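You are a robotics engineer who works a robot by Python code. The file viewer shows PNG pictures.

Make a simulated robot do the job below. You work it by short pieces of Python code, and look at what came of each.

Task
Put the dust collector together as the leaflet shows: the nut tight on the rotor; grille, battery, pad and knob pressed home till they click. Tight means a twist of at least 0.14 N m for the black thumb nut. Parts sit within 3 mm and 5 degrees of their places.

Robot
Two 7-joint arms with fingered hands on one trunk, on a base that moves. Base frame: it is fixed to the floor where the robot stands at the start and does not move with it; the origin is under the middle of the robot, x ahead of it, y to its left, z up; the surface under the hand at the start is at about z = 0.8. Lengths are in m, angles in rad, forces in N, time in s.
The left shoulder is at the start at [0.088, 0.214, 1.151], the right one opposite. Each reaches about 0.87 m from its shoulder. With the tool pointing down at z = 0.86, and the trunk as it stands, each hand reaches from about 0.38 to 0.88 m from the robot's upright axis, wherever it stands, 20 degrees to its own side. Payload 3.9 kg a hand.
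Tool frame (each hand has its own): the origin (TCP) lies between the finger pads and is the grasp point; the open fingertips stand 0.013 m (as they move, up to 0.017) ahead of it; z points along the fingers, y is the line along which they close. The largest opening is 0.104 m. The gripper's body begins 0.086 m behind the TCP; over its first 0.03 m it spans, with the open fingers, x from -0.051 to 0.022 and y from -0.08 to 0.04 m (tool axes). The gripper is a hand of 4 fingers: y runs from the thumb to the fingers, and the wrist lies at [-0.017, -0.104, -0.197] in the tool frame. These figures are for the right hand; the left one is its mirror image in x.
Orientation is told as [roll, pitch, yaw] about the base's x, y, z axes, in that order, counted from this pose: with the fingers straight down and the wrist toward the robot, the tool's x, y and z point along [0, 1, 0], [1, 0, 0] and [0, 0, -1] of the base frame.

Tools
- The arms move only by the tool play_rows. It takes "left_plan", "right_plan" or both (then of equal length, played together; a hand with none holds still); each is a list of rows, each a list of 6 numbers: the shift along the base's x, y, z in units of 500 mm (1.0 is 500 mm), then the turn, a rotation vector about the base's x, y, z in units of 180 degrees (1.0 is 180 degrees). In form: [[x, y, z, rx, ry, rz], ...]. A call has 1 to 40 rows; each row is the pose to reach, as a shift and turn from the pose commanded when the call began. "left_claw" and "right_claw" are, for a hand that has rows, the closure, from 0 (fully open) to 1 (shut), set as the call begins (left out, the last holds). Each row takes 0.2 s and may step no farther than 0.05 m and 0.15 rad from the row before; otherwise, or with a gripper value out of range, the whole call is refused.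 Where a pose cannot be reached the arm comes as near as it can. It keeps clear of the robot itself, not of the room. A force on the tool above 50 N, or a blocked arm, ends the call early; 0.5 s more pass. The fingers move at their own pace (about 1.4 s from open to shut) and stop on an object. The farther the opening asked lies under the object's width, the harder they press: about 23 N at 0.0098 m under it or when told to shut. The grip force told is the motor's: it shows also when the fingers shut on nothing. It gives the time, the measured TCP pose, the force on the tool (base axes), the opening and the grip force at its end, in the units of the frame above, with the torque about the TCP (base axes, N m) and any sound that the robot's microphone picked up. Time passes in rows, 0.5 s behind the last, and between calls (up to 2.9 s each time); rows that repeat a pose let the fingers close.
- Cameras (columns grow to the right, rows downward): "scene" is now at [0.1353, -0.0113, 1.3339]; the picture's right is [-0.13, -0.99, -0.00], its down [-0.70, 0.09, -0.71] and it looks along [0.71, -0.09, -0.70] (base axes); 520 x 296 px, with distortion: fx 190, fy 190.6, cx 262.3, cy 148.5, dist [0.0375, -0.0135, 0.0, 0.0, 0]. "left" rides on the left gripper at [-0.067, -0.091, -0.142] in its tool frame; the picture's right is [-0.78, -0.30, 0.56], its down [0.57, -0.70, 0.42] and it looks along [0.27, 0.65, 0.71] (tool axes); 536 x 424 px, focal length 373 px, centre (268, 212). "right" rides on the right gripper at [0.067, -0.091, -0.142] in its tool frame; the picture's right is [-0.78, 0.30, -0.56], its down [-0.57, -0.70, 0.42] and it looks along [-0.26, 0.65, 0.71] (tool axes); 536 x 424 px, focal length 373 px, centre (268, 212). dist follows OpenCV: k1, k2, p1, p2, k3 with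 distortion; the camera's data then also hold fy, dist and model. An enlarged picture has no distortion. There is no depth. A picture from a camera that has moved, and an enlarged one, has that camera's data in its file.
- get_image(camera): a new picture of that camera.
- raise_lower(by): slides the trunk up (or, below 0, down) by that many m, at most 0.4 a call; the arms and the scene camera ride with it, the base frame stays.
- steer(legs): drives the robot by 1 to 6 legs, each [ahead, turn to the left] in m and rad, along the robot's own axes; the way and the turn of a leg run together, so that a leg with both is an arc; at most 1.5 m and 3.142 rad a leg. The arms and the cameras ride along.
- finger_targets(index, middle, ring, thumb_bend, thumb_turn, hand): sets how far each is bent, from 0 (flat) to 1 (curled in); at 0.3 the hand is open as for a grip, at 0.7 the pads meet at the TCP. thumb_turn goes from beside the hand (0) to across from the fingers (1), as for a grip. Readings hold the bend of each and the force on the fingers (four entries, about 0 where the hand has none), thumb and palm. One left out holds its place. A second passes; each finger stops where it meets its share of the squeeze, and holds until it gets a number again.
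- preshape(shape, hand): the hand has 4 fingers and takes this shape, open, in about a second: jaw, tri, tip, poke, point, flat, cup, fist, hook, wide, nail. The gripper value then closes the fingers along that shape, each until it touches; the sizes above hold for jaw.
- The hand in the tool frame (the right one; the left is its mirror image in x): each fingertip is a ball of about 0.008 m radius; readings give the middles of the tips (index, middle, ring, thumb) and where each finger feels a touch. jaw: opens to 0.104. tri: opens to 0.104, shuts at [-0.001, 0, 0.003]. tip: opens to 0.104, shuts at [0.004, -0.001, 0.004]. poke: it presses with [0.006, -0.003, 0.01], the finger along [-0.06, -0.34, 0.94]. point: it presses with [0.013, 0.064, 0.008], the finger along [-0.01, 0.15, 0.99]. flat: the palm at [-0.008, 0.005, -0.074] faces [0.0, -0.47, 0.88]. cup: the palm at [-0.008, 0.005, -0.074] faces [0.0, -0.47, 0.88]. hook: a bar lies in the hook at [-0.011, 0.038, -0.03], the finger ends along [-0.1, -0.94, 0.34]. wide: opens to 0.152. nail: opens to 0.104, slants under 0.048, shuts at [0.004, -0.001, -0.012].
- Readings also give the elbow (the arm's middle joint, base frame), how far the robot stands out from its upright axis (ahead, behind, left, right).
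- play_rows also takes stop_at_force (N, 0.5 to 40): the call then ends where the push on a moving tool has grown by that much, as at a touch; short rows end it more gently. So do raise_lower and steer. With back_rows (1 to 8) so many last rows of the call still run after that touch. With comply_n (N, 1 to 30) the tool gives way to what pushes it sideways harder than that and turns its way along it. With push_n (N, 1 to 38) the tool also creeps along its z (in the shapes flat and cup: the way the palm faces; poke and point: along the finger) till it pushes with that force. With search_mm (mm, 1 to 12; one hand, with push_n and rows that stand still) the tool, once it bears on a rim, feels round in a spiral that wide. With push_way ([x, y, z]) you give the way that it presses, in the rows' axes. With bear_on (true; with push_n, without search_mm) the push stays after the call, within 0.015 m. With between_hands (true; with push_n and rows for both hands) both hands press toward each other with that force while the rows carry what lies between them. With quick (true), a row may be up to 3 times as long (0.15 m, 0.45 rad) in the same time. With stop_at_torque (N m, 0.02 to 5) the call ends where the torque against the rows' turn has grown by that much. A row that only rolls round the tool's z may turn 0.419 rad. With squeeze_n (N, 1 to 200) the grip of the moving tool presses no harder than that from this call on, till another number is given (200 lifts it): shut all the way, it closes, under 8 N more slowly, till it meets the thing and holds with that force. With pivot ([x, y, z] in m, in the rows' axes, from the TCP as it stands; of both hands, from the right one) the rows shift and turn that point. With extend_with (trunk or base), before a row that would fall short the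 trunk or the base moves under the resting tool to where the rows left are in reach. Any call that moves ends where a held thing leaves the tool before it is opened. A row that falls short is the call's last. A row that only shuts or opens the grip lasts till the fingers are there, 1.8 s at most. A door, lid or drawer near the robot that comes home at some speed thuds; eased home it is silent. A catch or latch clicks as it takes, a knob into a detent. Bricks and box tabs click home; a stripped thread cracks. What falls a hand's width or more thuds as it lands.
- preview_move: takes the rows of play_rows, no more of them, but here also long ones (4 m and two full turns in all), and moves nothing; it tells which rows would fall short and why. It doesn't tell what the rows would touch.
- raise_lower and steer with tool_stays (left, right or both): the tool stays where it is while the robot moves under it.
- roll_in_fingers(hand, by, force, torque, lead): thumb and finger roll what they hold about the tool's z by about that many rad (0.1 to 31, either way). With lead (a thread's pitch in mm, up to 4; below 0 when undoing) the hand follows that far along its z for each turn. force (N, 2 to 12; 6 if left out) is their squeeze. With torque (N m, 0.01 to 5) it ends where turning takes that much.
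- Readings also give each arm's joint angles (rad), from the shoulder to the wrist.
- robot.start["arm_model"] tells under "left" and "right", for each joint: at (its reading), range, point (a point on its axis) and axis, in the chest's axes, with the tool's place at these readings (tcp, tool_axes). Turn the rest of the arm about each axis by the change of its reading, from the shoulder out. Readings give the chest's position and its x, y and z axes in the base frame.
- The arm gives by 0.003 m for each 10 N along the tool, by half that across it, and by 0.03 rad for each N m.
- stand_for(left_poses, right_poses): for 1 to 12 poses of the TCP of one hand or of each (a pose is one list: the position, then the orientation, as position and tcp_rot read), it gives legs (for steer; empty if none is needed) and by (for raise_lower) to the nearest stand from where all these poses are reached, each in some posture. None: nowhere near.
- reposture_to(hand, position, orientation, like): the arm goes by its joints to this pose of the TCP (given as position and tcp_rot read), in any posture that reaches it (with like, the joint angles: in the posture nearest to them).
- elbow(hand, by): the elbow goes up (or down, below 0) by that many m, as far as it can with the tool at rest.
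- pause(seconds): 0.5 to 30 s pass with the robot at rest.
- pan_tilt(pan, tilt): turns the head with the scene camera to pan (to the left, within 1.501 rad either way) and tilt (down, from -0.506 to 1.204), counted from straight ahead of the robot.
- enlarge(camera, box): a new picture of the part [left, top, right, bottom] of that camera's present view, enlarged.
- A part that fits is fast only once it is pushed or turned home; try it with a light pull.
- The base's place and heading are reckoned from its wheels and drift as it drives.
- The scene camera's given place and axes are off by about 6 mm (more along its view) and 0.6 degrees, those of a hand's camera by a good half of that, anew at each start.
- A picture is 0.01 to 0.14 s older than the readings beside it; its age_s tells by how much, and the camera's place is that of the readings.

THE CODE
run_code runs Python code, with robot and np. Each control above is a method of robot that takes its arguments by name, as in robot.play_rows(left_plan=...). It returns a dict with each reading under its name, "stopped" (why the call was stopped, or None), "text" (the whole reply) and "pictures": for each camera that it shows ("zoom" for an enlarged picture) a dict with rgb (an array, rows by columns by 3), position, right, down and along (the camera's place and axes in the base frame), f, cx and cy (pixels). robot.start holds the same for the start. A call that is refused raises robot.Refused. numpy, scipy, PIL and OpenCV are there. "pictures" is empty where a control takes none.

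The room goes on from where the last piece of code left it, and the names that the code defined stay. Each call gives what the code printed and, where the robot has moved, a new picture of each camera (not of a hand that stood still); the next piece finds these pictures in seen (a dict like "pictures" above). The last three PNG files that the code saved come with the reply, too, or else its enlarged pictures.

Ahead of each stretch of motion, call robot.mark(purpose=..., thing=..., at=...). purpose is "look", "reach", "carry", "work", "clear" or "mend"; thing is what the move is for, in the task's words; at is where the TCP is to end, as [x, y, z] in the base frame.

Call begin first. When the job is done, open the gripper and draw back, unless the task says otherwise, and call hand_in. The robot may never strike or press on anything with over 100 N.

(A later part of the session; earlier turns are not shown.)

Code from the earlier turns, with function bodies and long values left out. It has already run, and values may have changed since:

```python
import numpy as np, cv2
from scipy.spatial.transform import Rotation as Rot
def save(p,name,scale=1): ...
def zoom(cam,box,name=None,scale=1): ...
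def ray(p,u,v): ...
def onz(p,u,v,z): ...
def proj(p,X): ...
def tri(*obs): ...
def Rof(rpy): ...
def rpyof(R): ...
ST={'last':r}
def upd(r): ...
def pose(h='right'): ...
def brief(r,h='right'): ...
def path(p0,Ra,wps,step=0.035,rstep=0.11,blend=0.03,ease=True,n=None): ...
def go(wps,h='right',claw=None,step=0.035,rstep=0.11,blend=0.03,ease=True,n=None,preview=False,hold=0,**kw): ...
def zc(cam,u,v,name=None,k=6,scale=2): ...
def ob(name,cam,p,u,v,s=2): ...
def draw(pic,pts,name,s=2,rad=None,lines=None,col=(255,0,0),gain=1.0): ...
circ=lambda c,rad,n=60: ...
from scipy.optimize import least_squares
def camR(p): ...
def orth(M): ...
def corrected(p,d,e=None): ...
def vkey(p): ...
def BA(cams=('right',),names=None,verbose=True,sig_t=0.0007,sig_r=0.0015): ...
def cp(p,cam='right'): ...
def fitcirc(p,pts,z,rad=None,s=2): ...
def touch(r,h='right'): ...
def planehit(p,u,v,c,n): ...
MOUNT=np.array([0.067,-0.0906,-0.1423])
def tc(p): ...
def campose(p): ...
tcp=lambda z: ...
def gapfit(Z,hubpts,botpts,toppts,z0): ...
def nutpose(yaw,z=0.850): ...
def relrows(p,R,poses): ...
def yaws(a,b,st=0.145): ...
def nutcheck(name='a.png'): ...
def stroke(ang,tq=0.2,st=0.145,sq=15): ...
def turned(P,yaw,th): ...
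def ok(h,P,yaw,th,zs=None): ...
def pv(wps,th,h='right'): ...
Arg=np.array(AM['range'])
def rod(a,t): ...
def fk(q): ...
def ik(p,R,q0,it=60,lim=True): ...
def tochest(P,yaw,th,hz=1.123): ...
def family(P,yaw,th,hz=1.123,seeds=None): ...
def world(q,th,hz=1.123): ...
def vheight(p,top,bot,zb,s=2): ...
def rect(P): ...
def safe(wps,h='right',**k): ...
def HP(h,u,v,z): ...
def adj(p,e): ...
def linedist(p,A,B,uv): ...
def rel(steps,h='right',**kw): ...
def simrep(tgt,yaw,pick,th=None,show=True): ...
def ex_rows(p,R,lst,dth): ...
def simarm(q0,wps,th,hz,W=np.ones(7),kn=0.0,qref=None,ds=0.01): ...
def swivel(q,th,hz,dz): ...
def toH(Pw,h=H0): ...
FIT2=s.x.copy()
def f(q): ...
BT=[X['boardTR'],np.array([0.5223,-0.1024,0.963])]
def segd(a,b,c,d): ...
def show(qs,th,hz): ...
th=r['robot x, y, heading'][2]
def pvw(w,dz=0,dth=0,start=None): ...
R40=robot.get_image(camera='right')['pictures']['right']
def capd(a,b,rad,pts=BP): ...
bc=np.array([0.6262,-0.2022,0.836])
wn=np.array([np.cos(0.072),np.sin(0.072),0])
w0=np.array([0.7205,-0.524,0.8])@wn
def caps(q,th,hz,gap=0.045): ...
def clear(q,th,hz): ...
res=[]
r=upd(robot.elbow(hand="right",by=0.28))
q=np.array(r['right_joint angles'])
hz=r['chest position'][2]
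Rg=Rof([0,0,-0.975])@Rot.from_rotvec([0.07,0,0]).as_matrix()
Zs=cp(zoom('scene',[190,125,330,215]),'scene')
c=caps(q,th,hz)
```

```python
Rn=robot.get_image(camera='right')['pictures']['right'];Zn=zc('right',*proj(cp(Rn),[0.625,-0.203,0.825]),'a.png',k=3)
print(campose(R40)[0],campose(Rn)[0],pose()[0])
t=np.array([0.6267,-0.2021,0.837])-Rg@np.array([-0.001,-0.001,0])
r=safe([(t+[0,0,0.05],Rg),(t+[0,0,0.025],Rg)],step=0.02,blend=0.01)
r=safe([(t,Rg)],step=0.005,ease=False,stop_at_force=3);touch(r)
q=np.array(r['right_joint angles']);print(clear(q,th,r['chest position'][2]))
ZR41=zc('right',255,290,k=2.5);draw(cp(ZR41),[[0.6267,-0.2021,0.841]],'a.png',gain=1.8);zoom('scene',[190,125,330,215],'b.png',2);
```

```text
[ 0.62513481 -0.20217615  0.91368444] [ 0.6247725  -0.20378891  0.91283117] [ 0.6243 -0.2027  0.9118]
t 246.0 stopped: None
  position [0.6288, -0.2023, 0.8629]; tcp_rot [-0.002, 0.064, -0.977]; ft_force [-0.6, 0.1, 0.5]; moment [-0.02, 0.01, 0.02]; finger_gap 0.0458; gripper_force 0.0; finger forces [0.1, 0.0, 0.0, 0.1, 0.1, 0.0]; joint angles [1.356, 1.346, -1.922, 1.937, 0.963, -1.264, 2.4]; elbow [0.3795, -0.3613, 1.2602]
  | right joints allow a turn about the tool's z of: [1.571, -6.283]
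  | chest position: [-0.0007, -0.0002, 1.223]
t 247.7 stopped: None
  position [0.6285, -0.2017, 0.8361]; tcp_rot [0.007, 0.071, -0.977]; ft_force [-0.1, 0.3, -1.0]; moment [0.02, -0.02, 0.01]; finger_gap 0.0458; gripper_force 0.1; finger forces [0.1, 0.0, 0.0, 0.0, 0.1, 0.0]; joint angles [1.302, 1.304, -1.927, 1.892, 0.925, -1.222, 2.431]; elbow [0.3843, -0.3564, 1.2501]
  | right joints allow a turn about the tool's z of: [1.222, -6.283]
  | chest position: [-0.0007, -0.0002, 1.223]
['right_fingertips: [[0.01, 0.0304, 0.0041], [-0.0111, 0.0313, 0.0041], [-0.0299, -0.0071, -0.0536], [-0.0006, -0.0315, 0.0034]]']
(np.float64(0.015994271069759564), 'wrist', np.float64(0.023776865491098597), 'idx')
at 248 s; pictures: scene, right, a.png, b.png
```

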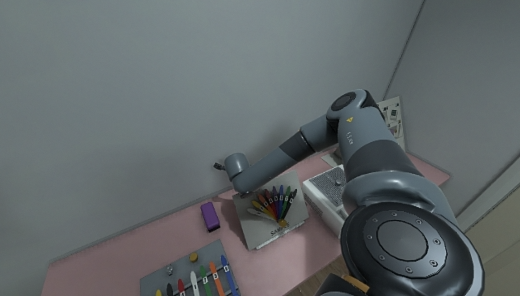

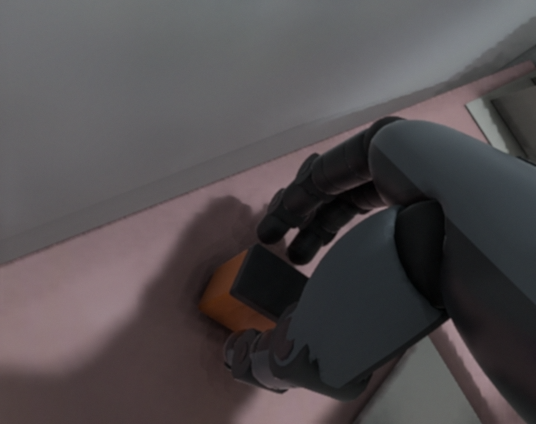

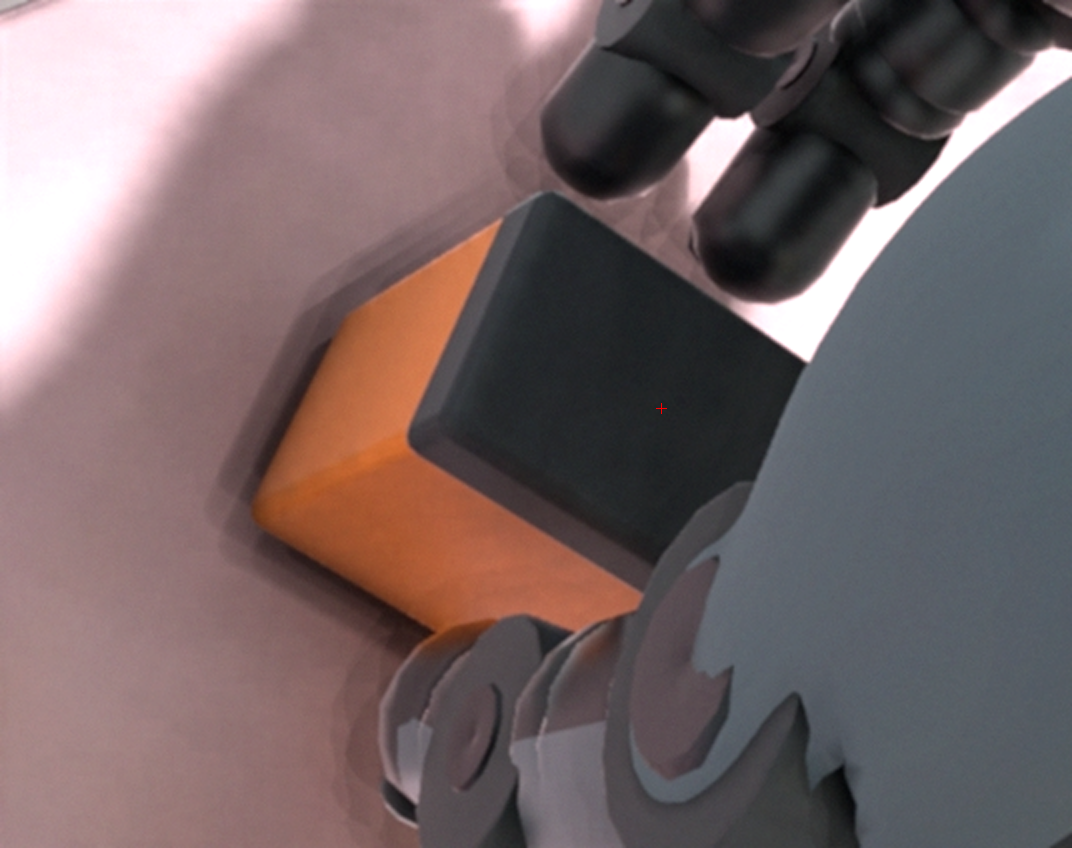

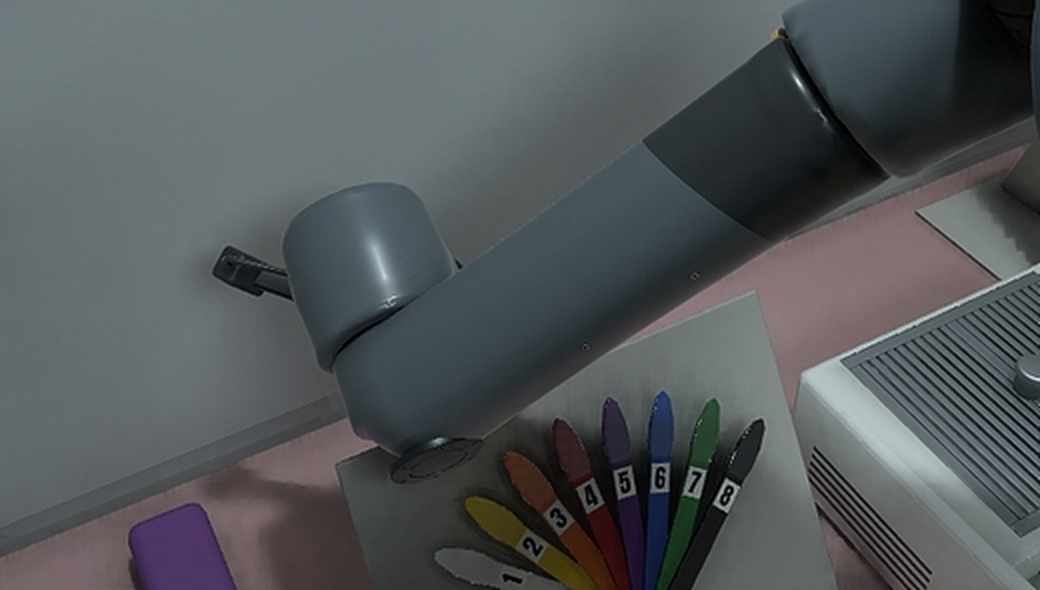

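```python
Z=cp(ZR41);pc,Rc=campose(ZR41)
a,b=onz(Z,250/2,513/2,0.8),onz(Z,347/2,313/2,0.8);print(a,b,np.linalg.norm(a-b),vheight(Z,(428,432),(250,513),0.8))
u=(b-a)/np.linalg.norm(b-a);ctr=(a+b)/2-np.cross([0,0,1],u)*0.0197+[0,0,0.035];print(ctr,Rc.T@(ctr-pc))
r=upd(robot.play_rows(right_plan=[[0]*6]*2,right_claw=1.0,squeeze_n=16));brief(r);touch(r)
ZR42=zc('right',255,290,k=2.5);draw(ZR42,[],'a.png',gain=1.8)
robot.mark(purpose="carry",thing="battery",at=[0.357,-0.42,0.90])
r=rel([[0,0,z] for z in (0,0.003,0.012,0.03,0.055,0.08,0.10,0.11)])
ZR43=zc('right',255,290,k=2.5);draw(ZR43,[],'b.png',gain=1.8)
```

```text
[ 0.63514071 -0.17999484  0.8       ] [ 0.64927657 -0.20005606  0.8       ] 0.02454129380329948 0.8397523318895399
[ 0.62610492 -0.20137271  0.835     ] [-0.00216258 -0.00182733  0.00215937]
t 249.8 stopped: None
  position [0.6287, -0.2015, 0.8363]; tcp_rot [0.002, 0.077, -0.977]; ft_force [0.4, 0.3, 0.0]; moment [-0.01, -0.01, 0.02]; finger_gap 0.0201; gripper_force 16.1; finger forces [7.8, 6.6, 0.0, 0.1, 14.4, 0.0]; joint angles [1.304, 1.306, -1.923, 1.888, 0.935, -1.22, 2.423]; elbow [0.3826, -0.3538, 1.249]
  | right joints allow a turn about the tool's z of: [1.222, -6.283]
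  | chest position: [-0.0007, -0.0002, 1.223]
['right_mean force: [-0.11, 0.23, 0.02]', 'right_fingertips: [[0.0084, 0.0156, 0.0041], [-0.0107, 0.0172, 0.0043], [-0.03, -0.0074, -0.0605], [0.0001, -0.0205, 0.0036]]', 'right_touch: [[0.0085, 0.011, 0.0041], [-0.0107, 0.0115, 0.0036], -, [-0.0001, -0.0152, 0.0022]]']
t 251.9 stopped: None
  position [0.6281, -0.2024, 0.9459]; tcp_rot [0.002, 0.077, -0.977]; ft_force [0.2, -0.4, -0.9]; moment [-0.01, -0.02, 0.0]; finger_gap 0.02; gripper_force 15.6; finger forces [7.4, 6.8, 0.0, 0.1, 14.4, 0.0]; joint angles [1.491, 1.489, -1.857, 2.058, 1.087, -1.375, 2.281]; elbow [0.3545, -0.3812, 1.2993]
  | right joints allow a turn about the tool's z of: [1.571, -1.396]
  | chest position: [-0.0006, -0.0003, 1.223]
['right_fingertips: [[0.0084, 0.0156, 0.0041], [-0.0107, 0.0172, 0.0043], [-0.0295, -0.0054, -0.0641], [0.0001, -0.0205, 0.0036]]', 'right_touch: [[0.0074, 0.0108, 0.0044], [-0.0108, 0.0108, 0.0035], -, [-0.0005, -0.0152, 0.0018]]']
at 252 s; pictures: scene, right, a.png, b.png
```

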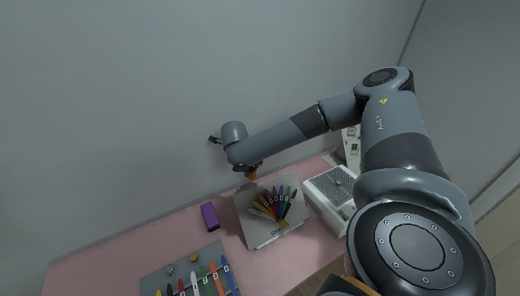

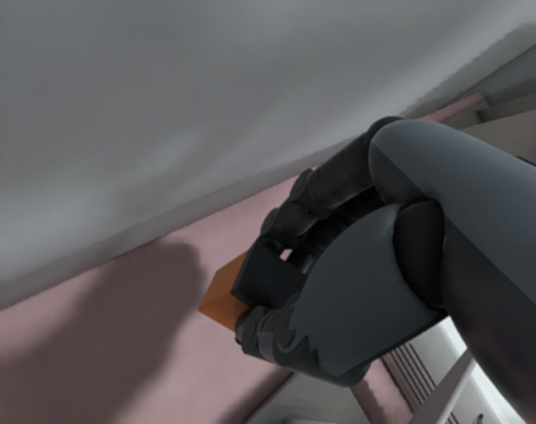

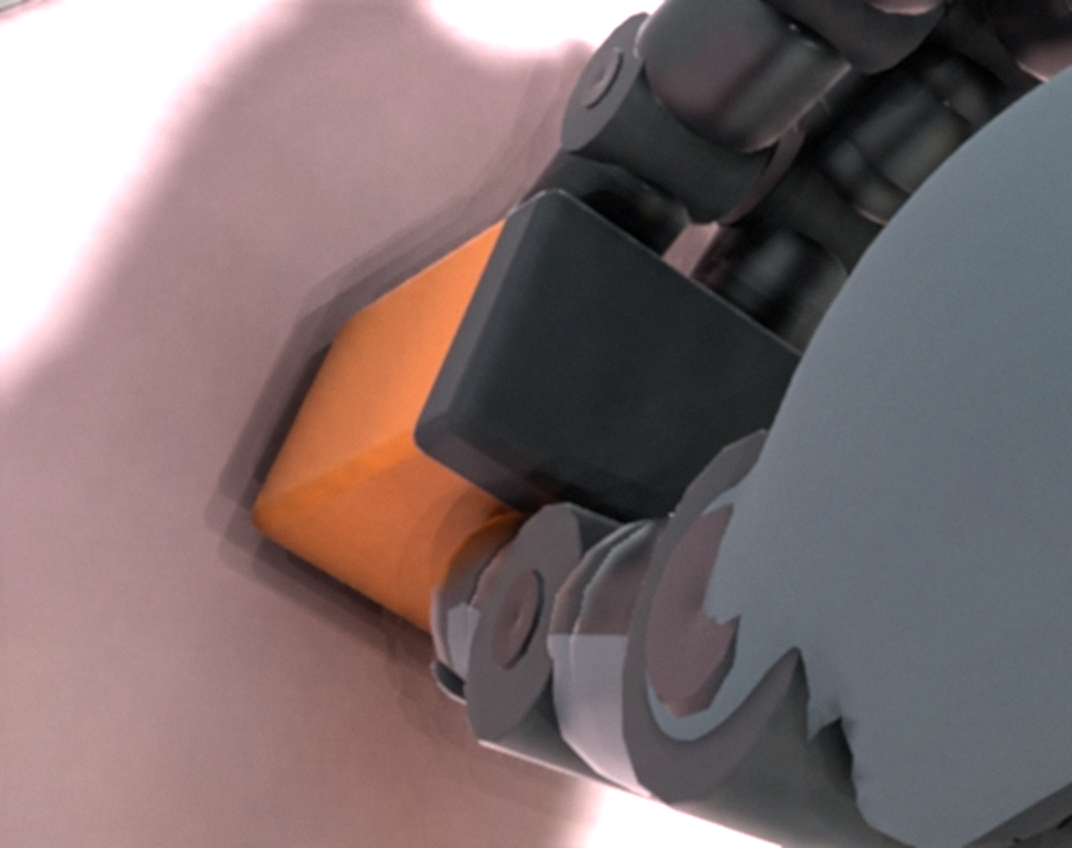

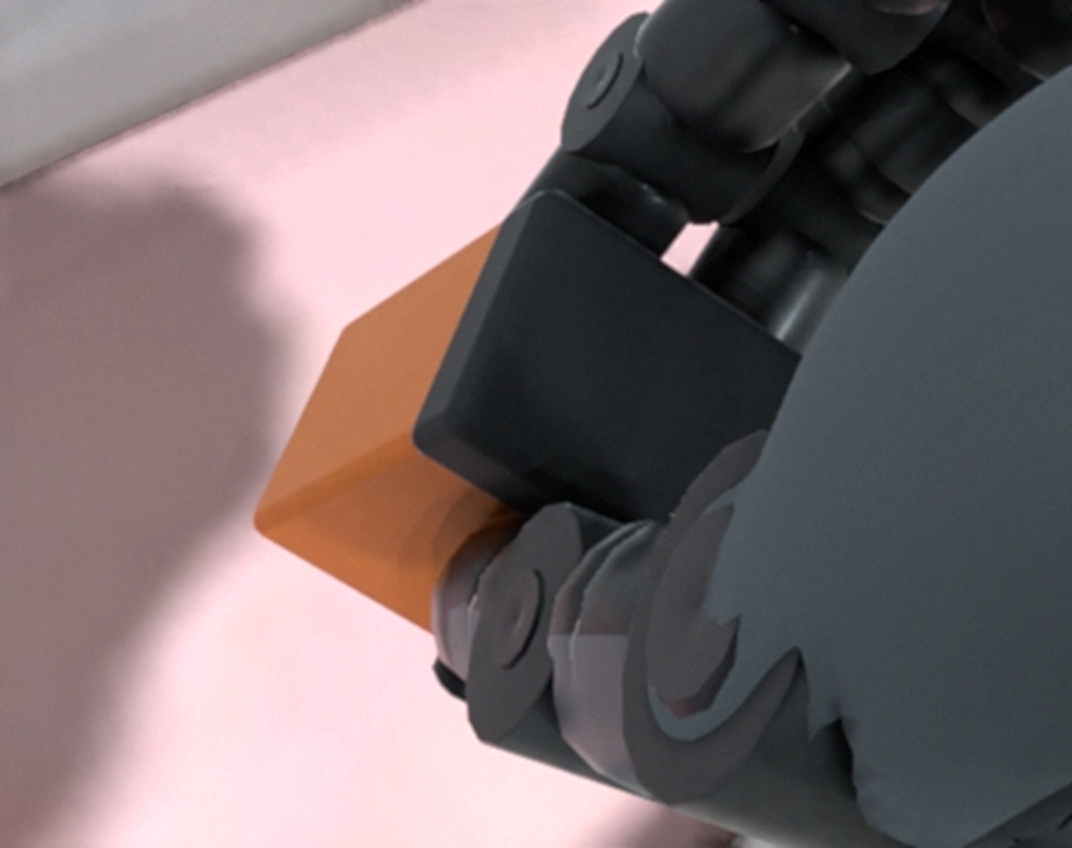

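```python
q=np.array(r['right_joint angles']);hz=r['chest position'][2]
Rp=lambda yaw:rpyof(Rof([0,0,yaw])@Rot.from_rotvec([0.077,0,0]).as_matrix())
w=[([0.62,-0.23,1.02],Rp(-0.6)),([0.585,-0.34,1.035],Rp(0.2)),([0.47,-0.45,1.01],Rp(1.0)),([0.36,-0.425,0.96],Rp(1.643)),([0.356,-0.42,0.90],Rp(1.643))]
for dz in [0,-0.15,-0.22]:
    qq=swivel(q,th,hz,dz) if dz else q
    print(dz,np.round(qq,2));qs=simarm(qq,w,th,hz)
    for a in qs: print('    ',np.round(a,2),'elb',np.round(world(a,th,hz)[2][3],2),[np.round(c,3) if not isinstance(c,str) else c for c in clear(a,th,hz)])
print(pvw(w))
```

```text
0 [ 1.49  1.49 -1.86  2.06  1.09 -1.38  2.28]
     [ 1.58  1.77 -1.82  2.21  1.06 -1.25  1.8 ] elb [ 0.29 -0.42  1.32] [np.float64(0.096), 'thumb', np.float64(0.023), 'idx']
     [ 1.58  2.21 -1.85  2.17  1.47 -0.75  0.45] elb [ 0.17 -0.46  1.32] [np.float64(0.097), 'thumb', np.float64(0.062), 'mid']
     [ 1.79  2.47 -2.    1.9   2.17 -1.15 -1.1 ] elb [ 0.1  -0.46  1.28] [np.float64(0.104), 'mid', np.float64(0.183), 'ring']
     [ 1.74  2.63 -2.09  2.09  2.14 -1.4  -1.7 ] elb [ 0.05 -0.45  1.27] [np.float64(0.14), 'ring', np.float64(0.282), 'wrist']
     [ 1.77  2.56 -2.29  2.05  2.1  -1.24 -1.76] elb [ 0.07 -0.46  1.27] [np.float64(0.109), 'ring', np.float64(0.28), 'wrist']
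-0.15 [ 0.53  1.25 -0.7   2.    0.76 -1.77  2.01]
     [ 0.39  1.56 -0.48  2.16  0.95 -1.52  1.66] elb [ 0.29 -0.44  1.22] [np.float64(0.096), 'thumb', np.float64(0.023), 'idx']
     [ 0.34  2.32 -0.77  2.15  1.84 -0.42  0.4 ] elb [ 0.19 -0.41  1.41] [np.float64(0.097), 'thumb', np.float64(0.062), 'mid']
     [ 0.99  2.35 -1.49  1.85  2.65 -0.95 -1.37] elb [ 0.14 -0.44  1.37] [np.float64(0.104), 'mid', np.float64(0.183), 'ring']
     [ 1.01  2.43 -1.66  2.05  2.58 -1.13 -1.96] elb [ 0.11 -0.44  1.37] [np.float64(0.14), 'ring', np.float64(0.26), 'wrist']
     [ 0.99  2.3  -1.79  2.02  2.58 -0.97 -2.04] elb [ 0.15 -0.45  1.36] [np.float64(0.109), 'ring', np.float64(0.258), 'wrist']
-0.22 [ 0.38  0.99 -0.45  1.95  0.52 -1.91  1.82]
     [ 0.25  1.19 -0.2   2.12  0.7  -1.76  1.45] elb [ 0.29 -0.42  1.12] [np.float64(0.096), 'thumb', np.float64(0.023), 'idx']
     [-0.3   1.15  0.5   2.1   1.13 -1.38  0.32] elb [ 0.18 -0.46  1.12] [np.float64(0.097), 'thumb', np.float64(0.062), 'mid']
     [-0.52  0.97  0.91  1.91  1.66 -1.67 -0.85] elb [ 0.11 -0.46  1.1 ] [np.float64(0.104), 'mid', np.float64(0.183), 'ring']
     [-0.71  0.81  0.93  2.1   1.77 -1.9  -1.42] elb [ 0.05 -0.44  1.09] [np.float64(0.14), 'ring', np.float64(0.29), 'wrist']
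     [-0.71  0.74  0.79  2.07  1.64 -1.8  -1.52] elb [ 0.04 -0.43  1.08] [np.float64(0.109), 'ring', np.float64(0.295), 'wrist']
every row is in reach
at 252 s; pictures: scene
```

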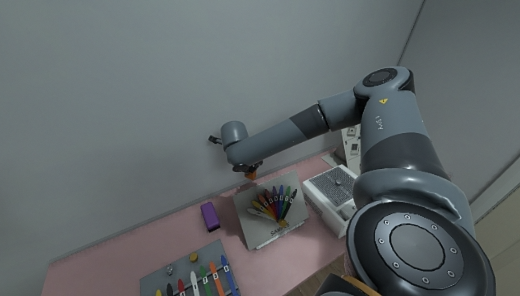

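```python
r=upd(robot.elbow(hand="right",by=-0.23));brief(r)
pk=HP(FIT2[:3],-0.1032,0.0847,0.888);print(pk)
Rq=Rof(Rp(1.643));t=np.r_[pk[:2]-(Rq@np.array([-0.0022,-0.0018,0.003]))[:2],0.945]
r=safe([([0.62,-0.225,1.02],Rp(-0.65)),([0.585,-0.34,1.035],Rp(0.2)),([0.47,-0.45,1.01],Rp(1.0)),(t+[0.004,-0.003,0.035],Rp(1.643)),(t,Rp(1.643))],step=0.033,rstep=0.115,blend=0.025);touch(r)
R44=robot.get_image(camera='right')['pictures']['right']
ZR44=zc('right',220,305,k=2.5);draw(ZR44,[],'a.png',gain=1.1)
Z11=zoom('scene',[315,185,375,230],'b.png',2.5)
```

```text
t 254.1 stopped: None
  position [0.6283, -0.205, 0.9463]; tcp_rot [0.0, 0.079, -0.977]; ft_force [0.3, 0.0, -1.2]; moment [-0.01, -0.01, -0.02]; finger_gap 0.0203; gripper_force 16.2; finger forces [8.1, 6.6, 0.0, 0.0, 14.7, 0.1]; joint angles [0.372, 0.976, -0.436, 1.943, 0.501, -1.916, 1.805]; elbow [0.3131, -0.3729, 1.0752]
  | chest position: [-0.0005, 0.0, 1.223]
[ 0.35632226 -0.4206609   0.888     ]
t 259.6 stopped: None
  position [0.3533, -0.4173, 0.9448]; tcp_rot [0.008, 0.069, 1.646]; ft_force [0.3, 0.0, -1.6]; moment [0.0, 0.0, 0.01]; finger_gap 0.0201; gripper_force 16.6; finger forces [8.2, 6.6, 0.0, 0.0, 14.6, 0.0]; joint angles [-0.808, 0.845, 0.894, 2.121, 1.812, -1.789, -1.445]; elbow [0.0343, -0.4465, 1.1105]
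  | right joints allow a turn about the tool's z of: [1.222, -2.094]
  | chest position: [-0.0003, -0.0002, 1.2214]
['right_fingertips: [[0.0084, 0.0156, 0.0041], [-0.0107, 0.0172, 0.0043], [-0.031, -0.0039, -0.0637], [0.0002, -0.0202, 0.0025]]', 'right_touch: [[0.0074, 0.0113, 0.0038], [-0.0099, 0.0108, 0.0037], -, [0.0, -0.0143, 0.0021]]']
at 260 s; pictures: scene, right, a.png, b.png
```

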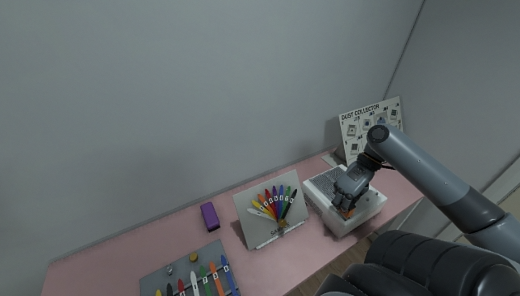

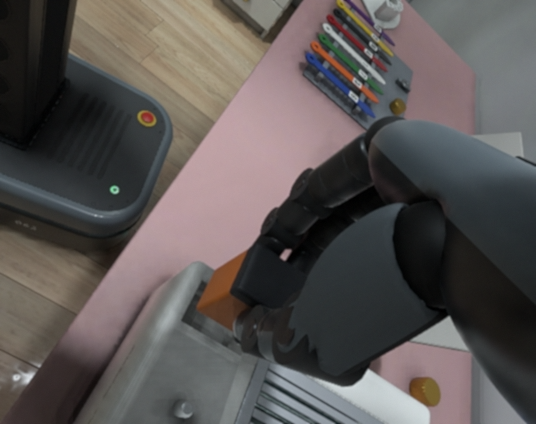

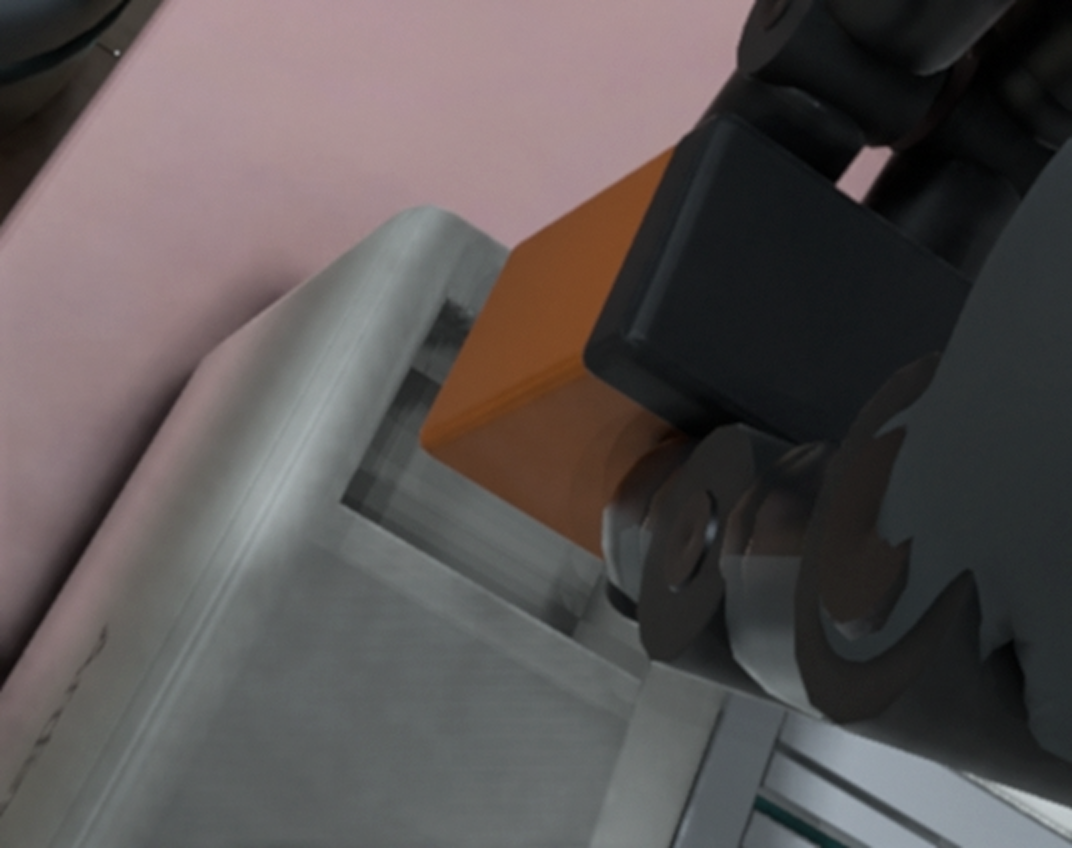

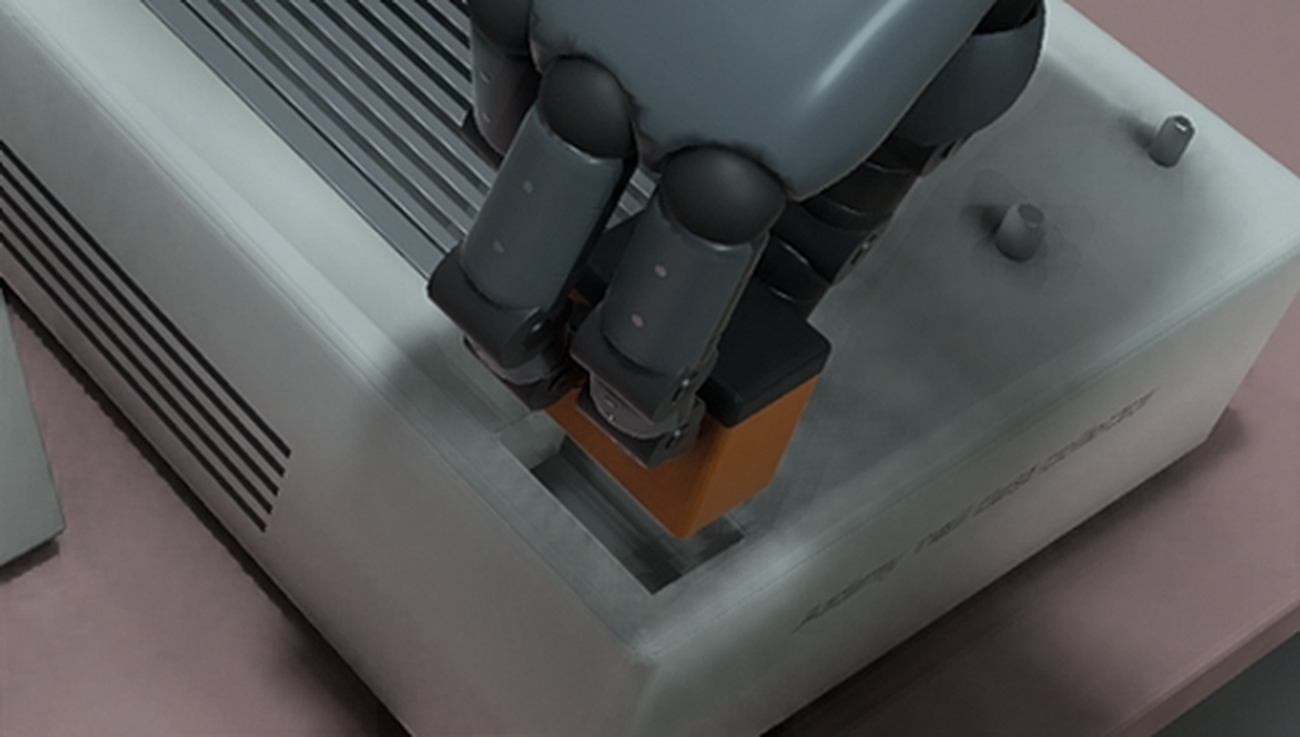

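```python
Zs=cp(Z11,'scene');A_=cp(ZR44)
def f(q):
    h=q[:3];e=q[3:9];c=q[9:12];Rf=Rot.from_euler('xyz',q[12:15]).as_matrix();pa,pb,dz,ba,bb,bh,dep=q[15:22]
    S=adj(Zs,e);o=[];z=.888+dz
    for P_,uv in [((pa,pb,z),(497,436)),((-pa,pb,z),(654,596)),((-pa,-pb,z),(744,537))]: o+=list((proj(S,HP(h,*P_))*2.5-uv)/2.5)
    o+=list((proj(S,HP(h,0.0006,-0.1197,z+0.0098))*2.5-(1026,213))/6)
    for P_,uv in [((-pa,-pb,z),(340,503)),((-pa,pb,z),(447,295)),((pa,-pb,z),(641,681))]: o+=list((proj(A_,HP(h,*P_))*2-uv)/3)
    F=lambda a,b,z=0:c+Rf@[a,b,z]
    for P_,uv,sg in [((-ba,bb),(680,542),3),((-ba,-bb),(770,488),3),((-ba-.0004,bb+.0004,bh),(742,398),6),((-ba-.0004,-bb-.0004,bh),(833,346),5)]: o+=list((proj(S,F(*P_))*2.5-uv)/sg)
    o+=[linedist(S,F(-ba,bb),F(ba,bb),np.array([547,411])/2.5)*2.5/3]
    for P_,uv,sg in [((-ba,-bb),(416,444),3),((-ba,bb),(515,245),4),((-ba-.0004,-bb-.0004,bh),(628,345),8),((-ba-.0004,bb+.0004,bh),(726,108),5)]: o+=list((proj(A_,F(*P_))*2-uv)/sg)
    o+=[linedist(A_,F(-ba,-bb),F(ba,-bb),np.array([601,558])/2)/1.5,linedist(A_,F(-ba,bb+.0004,bh),F(ba,bb+.0004,bh),np.array([970,283])/2)/2]
    o+=list(e/np.array([.003]*3+[.004]*3))+list((q[15:22]-[0.0207,0.0133,0.001,0.0197,0.0124,0.0405,0])/[.0007,.0007,.001,.0003,.0003,.001,1])+list((h-[*pk[:2],0.072])/[.003,.003,.005])
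    return np.array(o)
s=least_squares(f,np.r_[pk[:2],0.072,np.zeros(6),pk[:2],0.908,0,0,0.07,0.0207,0.0133,0.001,0.0197,0.0124,0.0405,0],x_scale=0.001)
sd=np.sqrt(np.diag(np.linalg.inv(s.jac.T@s.jac)))
print('pocket',s.x[:3],sd[:3]);print('bat',s.x[9:15],sd[9:15]);print(s.x[15:]);print(np.round(s.fun,1))
print('depth',vheight(A_,(571,637),(641,681),0.889))
pc,Rc=campose(ZR44);dr=np.array([-s.x[12],-s.x[13],s.x[2]-s.x[14]]);d=s.x[:2]-s.x[9:11]-np.cross(dr,s.x[9:12]-pc)[:2];print(pc,dr,d)
```

```text
pocket [ 0.35648461 -0.42138737  0.073229  ] [0.00033107 0.0003967  0.0039291 ]
bat [ 0.35482691 -0.4198487   0.90940076 -0.02599492  0.02203148  0.07432361] [0.00044266 0.00044831 0.00096137 0.01107595 0.00937856 0.0096598 ]
[0.02040283 0.01317169 0.00154482 0.0197     0.01229323 0.04302868 0.        ]
[-0.7  0.5 -0.3 -0.2  1.2 -0.   0.   0.9 -0.2 -0.4  0.3  0.9  0.2 -0.2  0.4 -0.3  0.4 -1.4 -1.   1.2 -0.2 -0.1  0.5 -0.1 -0.3  0.4 -0.4 -0.9  0.  -0.1  0.3  0.1 -0.4  0.4 -0.1  0.3 -0.4 -0.   0.2
 -0.4 -0.2  0.5 -0.  -0.4  2.5  0.   0.1 -0.2  0.2]
depth 0.8734541956604153
[ 0.35332042 -0.41590603  0.94491776] [ 0.02599492 -0.02203148 -0.00109461] [ 0.00087953 -0.00246028]
at 260 s; pictures: none, as the robot has not moved
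```

```python
dr=np.array([0.022,-0.019,0]);d=s.x[:2]-s.x[9:11]-np.cross(dr,s.x[9:12]-pc)[:2]
st=[[d[0]/2,d[1]/2,-0.005,*(dr/2)]]+[[d[0],d[1],-z,*dr] for z in [0.010,0.014,0.017,0.020,0.023,0.026,0.029,0.032,0.034,0.036,0.038,0.040,0.042,0.044,0.046]]
r=rel(st,stop_at_force=5)
ZR45=zc('right',220,305,k=2.5);draw(ZR45,[],'a.png',gain=1.1);print(campose(ZR45)[0])
Z12=zoom('scene',[315,185,375,230],'b.png',2.5)
```

```text
t 262.1 stopped: stopped in row 10 (right hand): the force on the tool changed by as much as was asked; the commanded pose now lies on the row's line, as far along as the tool got
  position [0.3545, -0.4182, 0.9149]; tcp_rot [-0.018, 0.053, 1.645]; ft_force [-1.7, 1.6, -3.6]; moment [0.04, 0.07, 0.01]; finger_gap 0.02; gripper_force 16.0; finger forces [8.6, 6.8, 0.1, 0.0, 14.4, 0.0]; joint angles [-0.794, 0.812, 0.826, 2.082, 1.756, -1.744, -1.52]; elbow [0.0296, -0.4412, 1.0942]
  | right joints allow a turn about the tool's z of: [1.396, -2.094]
  | chest position: [-0.0004, -0.0, 1.2213]
  | stopped in row 10 (right hand): the force on the tool changed by as much as was asked; the commanded pose now lies on the row's line, as far along as the tool got
['right_fingertips: [[0.0084, 0.0156, 0.0041], [-0.0107, 0.0172, 0.0043], [-0.031, -0.0039, -0.0637], [0.0002, -0.0202, 0.0025]]', 'right_touch: [[0.0081, 0.0118, 0.0044], [-0.0111, 0.0109, 0.0046], -, [0.0007, -0.0154, 0.0024]]']
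[ 0.35540963 -0.41860604  0.91570547]
at 262 s; pictures: scene, right, a.png, b.png
```

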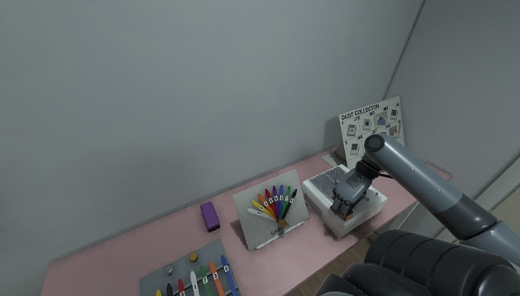

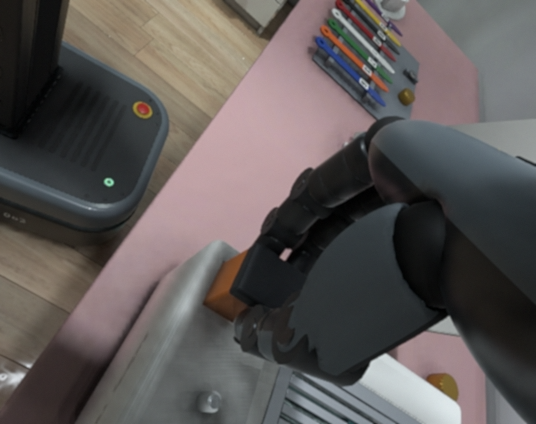

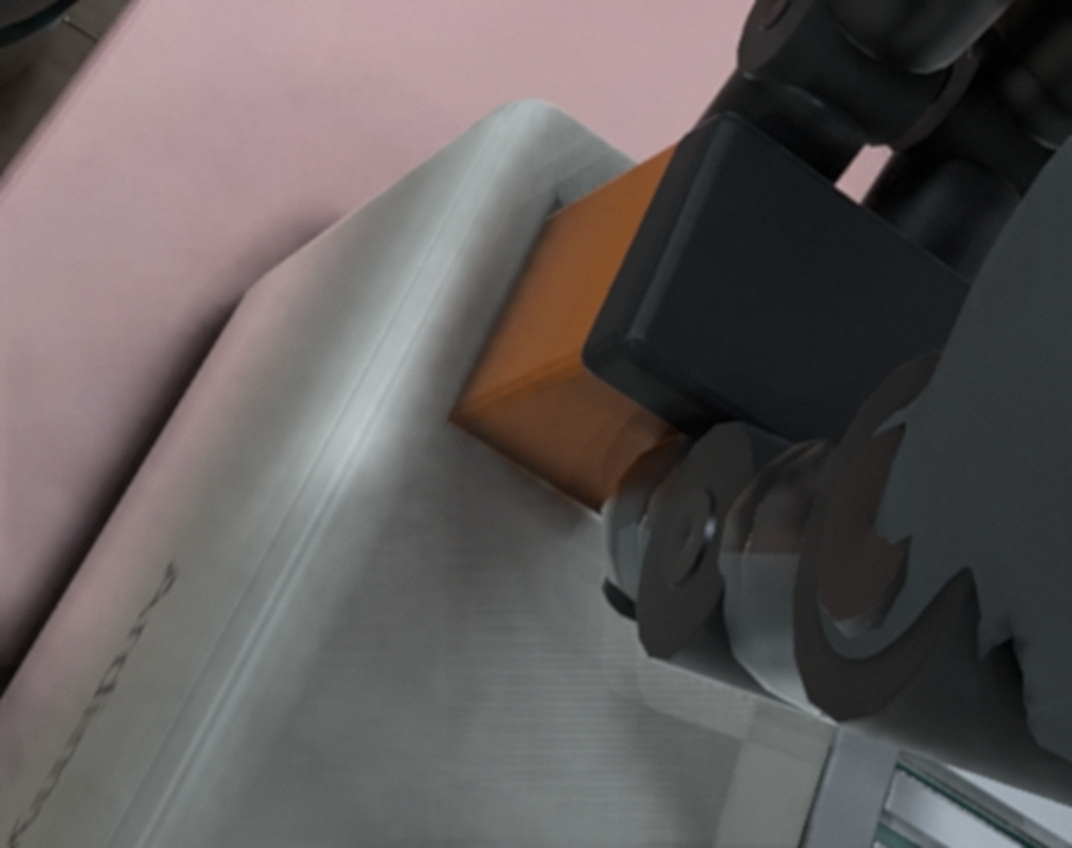

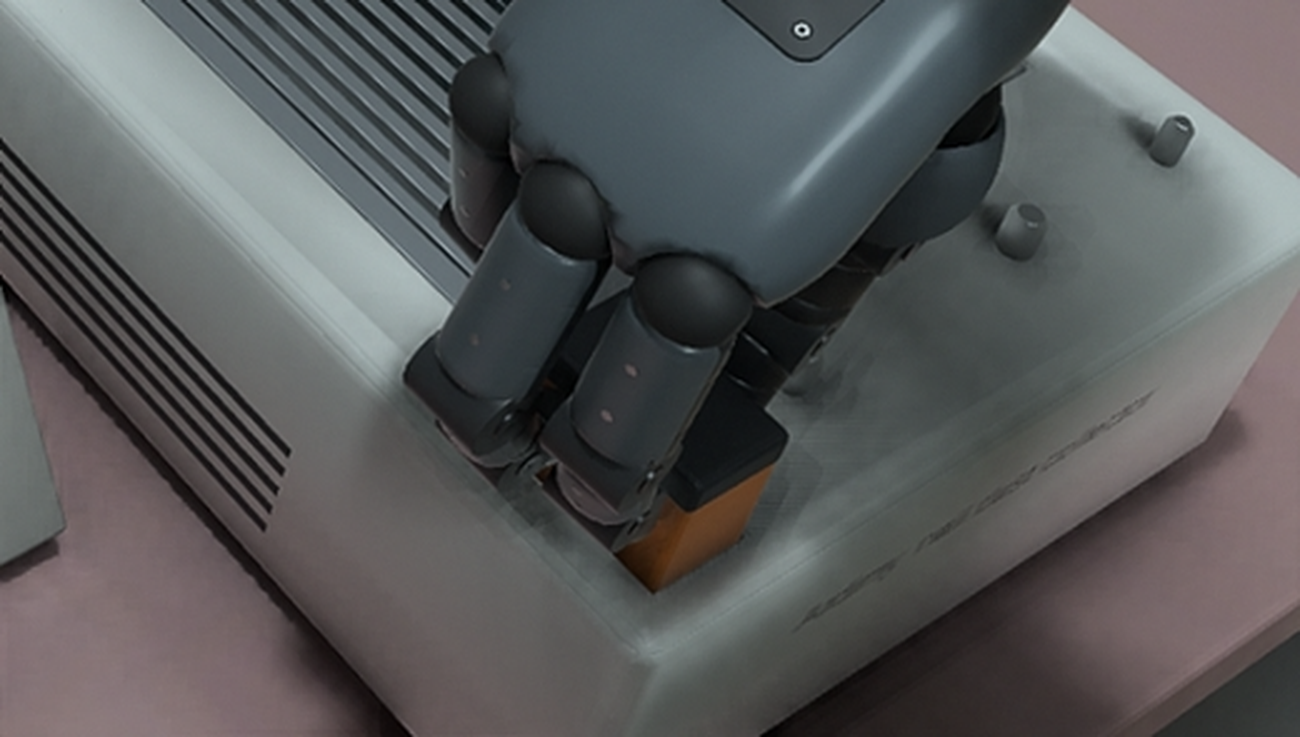

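```python
robot.mark(purpose="work",thing="battery",at=[0.355,-0.418,0.907])
r=rel([[-0.0003,0.0003,-z] for z in np.arange(0.002,0.0181,0.002)],stop_at_force=18)
ZR46=zc('right',220,305,k=2.5);draw(ZR46,[],'a.png',gain=1.1);print(campose(ZR46)[0])
Z13=zoom('scene',[315,185,375,230],'b.png',2.5)
```

```text
t 264.2 stopped: None
  position [0.3537, -0.4181, 0.9036]; tcp_rot [-0.021, 0.059, 1.644]; ft_force [1.5, 0.7, 12.2]; moment [0.04, 0.04, 0.01]; finger_gap 0.0206; gripper_force 16.2; finger forces [13.1, 7.6, 0.0, 0.0, 17.6, 0.0]; joint angles [-0.791, 0.801, 0.798, 2.073, 1.728, -1.724, -1.539]; elbow [0.0289, -0.4378, 1.0962]
  | right joints allow a turn about the tool's z of: [1.571, -2.094]
  | chest position: [-0.0007, 0.0001, 1.2214]
['right_fingertips: [[0.0084, 0.0156, 0.0041], [-0.0108, 0.0162, 0.0035], [-0.031, -0.0039, -0.0637], [0.0006, -0.0211, 0.003]]', 'right_touch: [[0.0091, 0.0118, 0.006], [-0.0112, 0.0111, 0.0035], -, [0.0003, -0.0156, 0.0031]]']
[ 0.35413089 -0.41734259  0.90520996]
at 264 s; pictures: scene, right, a.png, b.png
```

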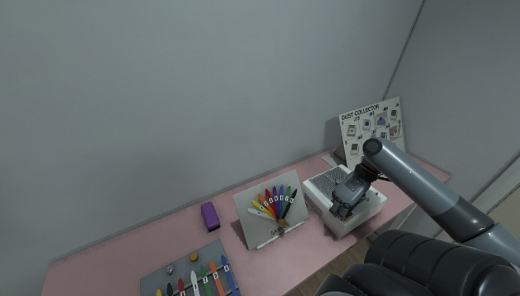

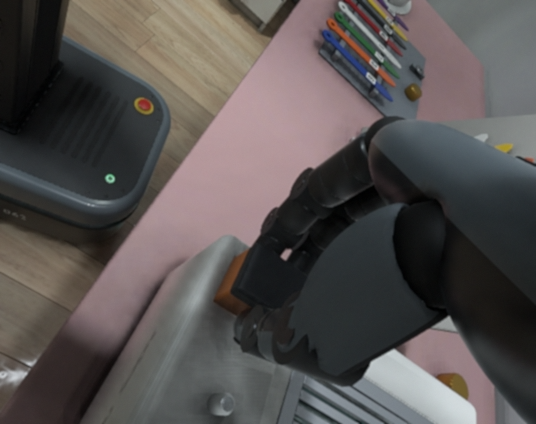

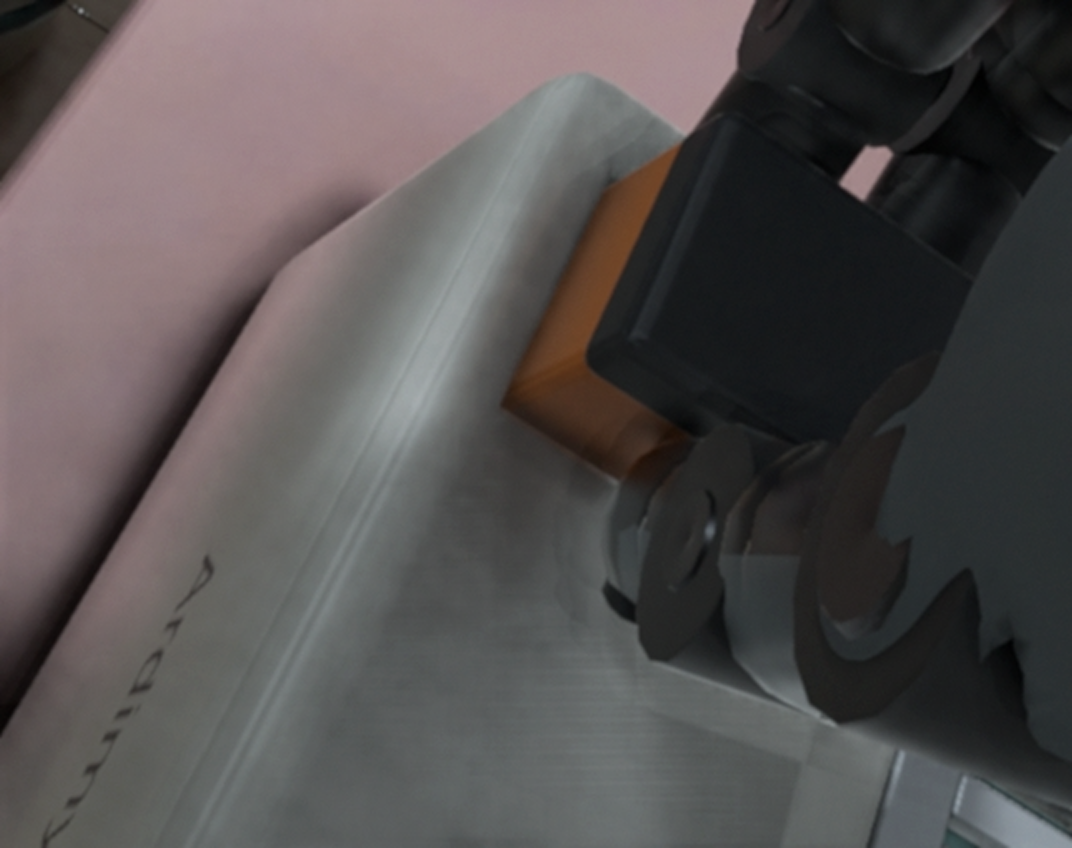

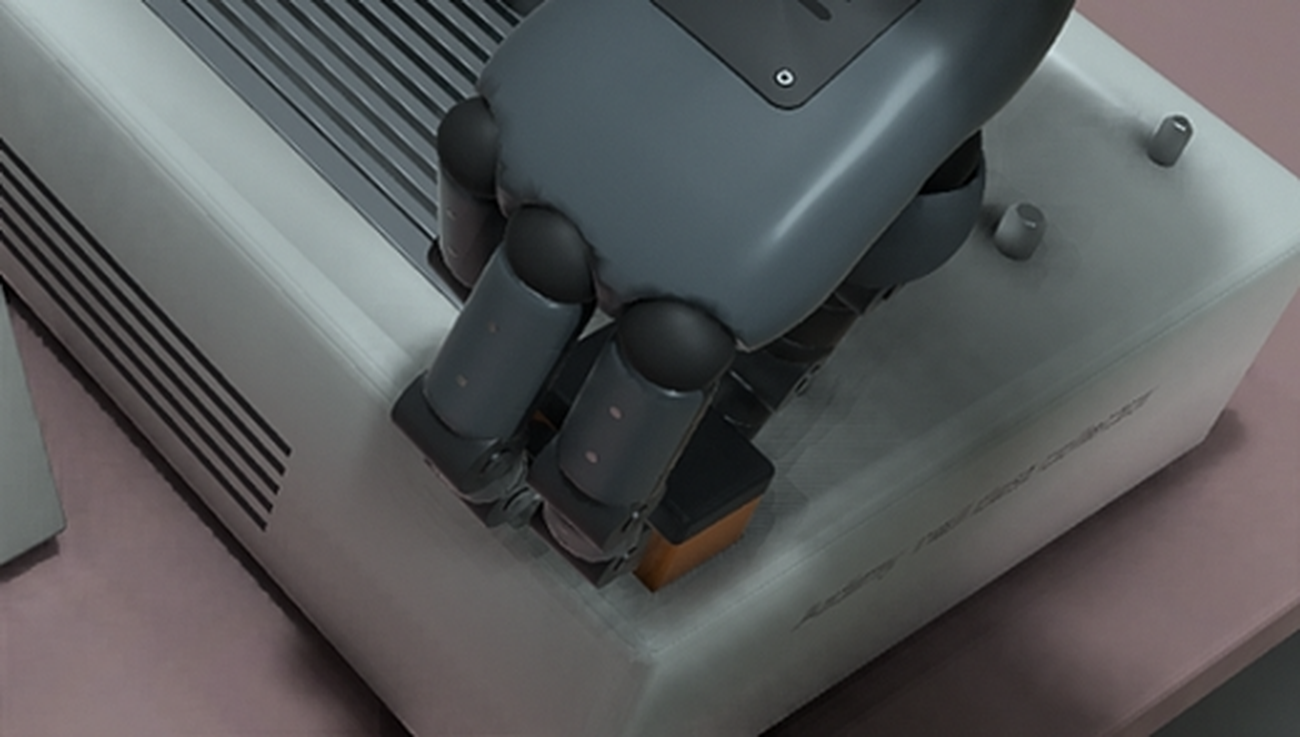

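```python
p,R=pose();rv=Rot.from_matrix(Rof([0,-0.02,1.644])@R.T).as_rotvec()
r=rel([[0,0,0.004],[0,0,0.006],[0,-0.0003,0.008,*(rv/2)],[0,-0.0006,0.0095,*rv]],right_claw=0.69,check=False)
ZR47=zc('right',220,305,k=2.5);print(campose(ZR47)[0])
Z=tc(ZR47);draw(ZR47,[],'a.png',gain=1.3);Z14=zoom('scene',[315,185,375,230],'b.png',2.5)
```

```text
t 265.5 stopped: None
  position [0.3537, -0.4189, 0.9079]; tcp_rot [0.001, -0.026, 1.646]; ft_force [-0.6, 0.0, -0.3]; moment [0.03, 0.03, 0.01]; finger_gap 0.0322; gripper_force 0.1; finger forces [0.0, 0.0, 0.0, 0.0, 0.0, 0.1]; joint angles [-0.761, 0.815, 0.81, 2.004, 1.81, -1.777, -1.548]; elbow [0.0383, -0.4403, 1.0918]
  | right joints allow a turn about the tool's z of: [1.745, -1.92]
  | chest position: [0.0007, 0.0001, 1.2216]
['right_fingertips: [[0.0082, 0.0235, 0.0036], [-0.0111, 0.0222, 0.0032], [-0.0296, -0.0059, -0.0594], [-0.0002, -0.0247, 0.0034]]']
[ 0.35350814 -0.41928574  0.90869299]
at 265 s; pictures: scene, right, a.png, b.png
```

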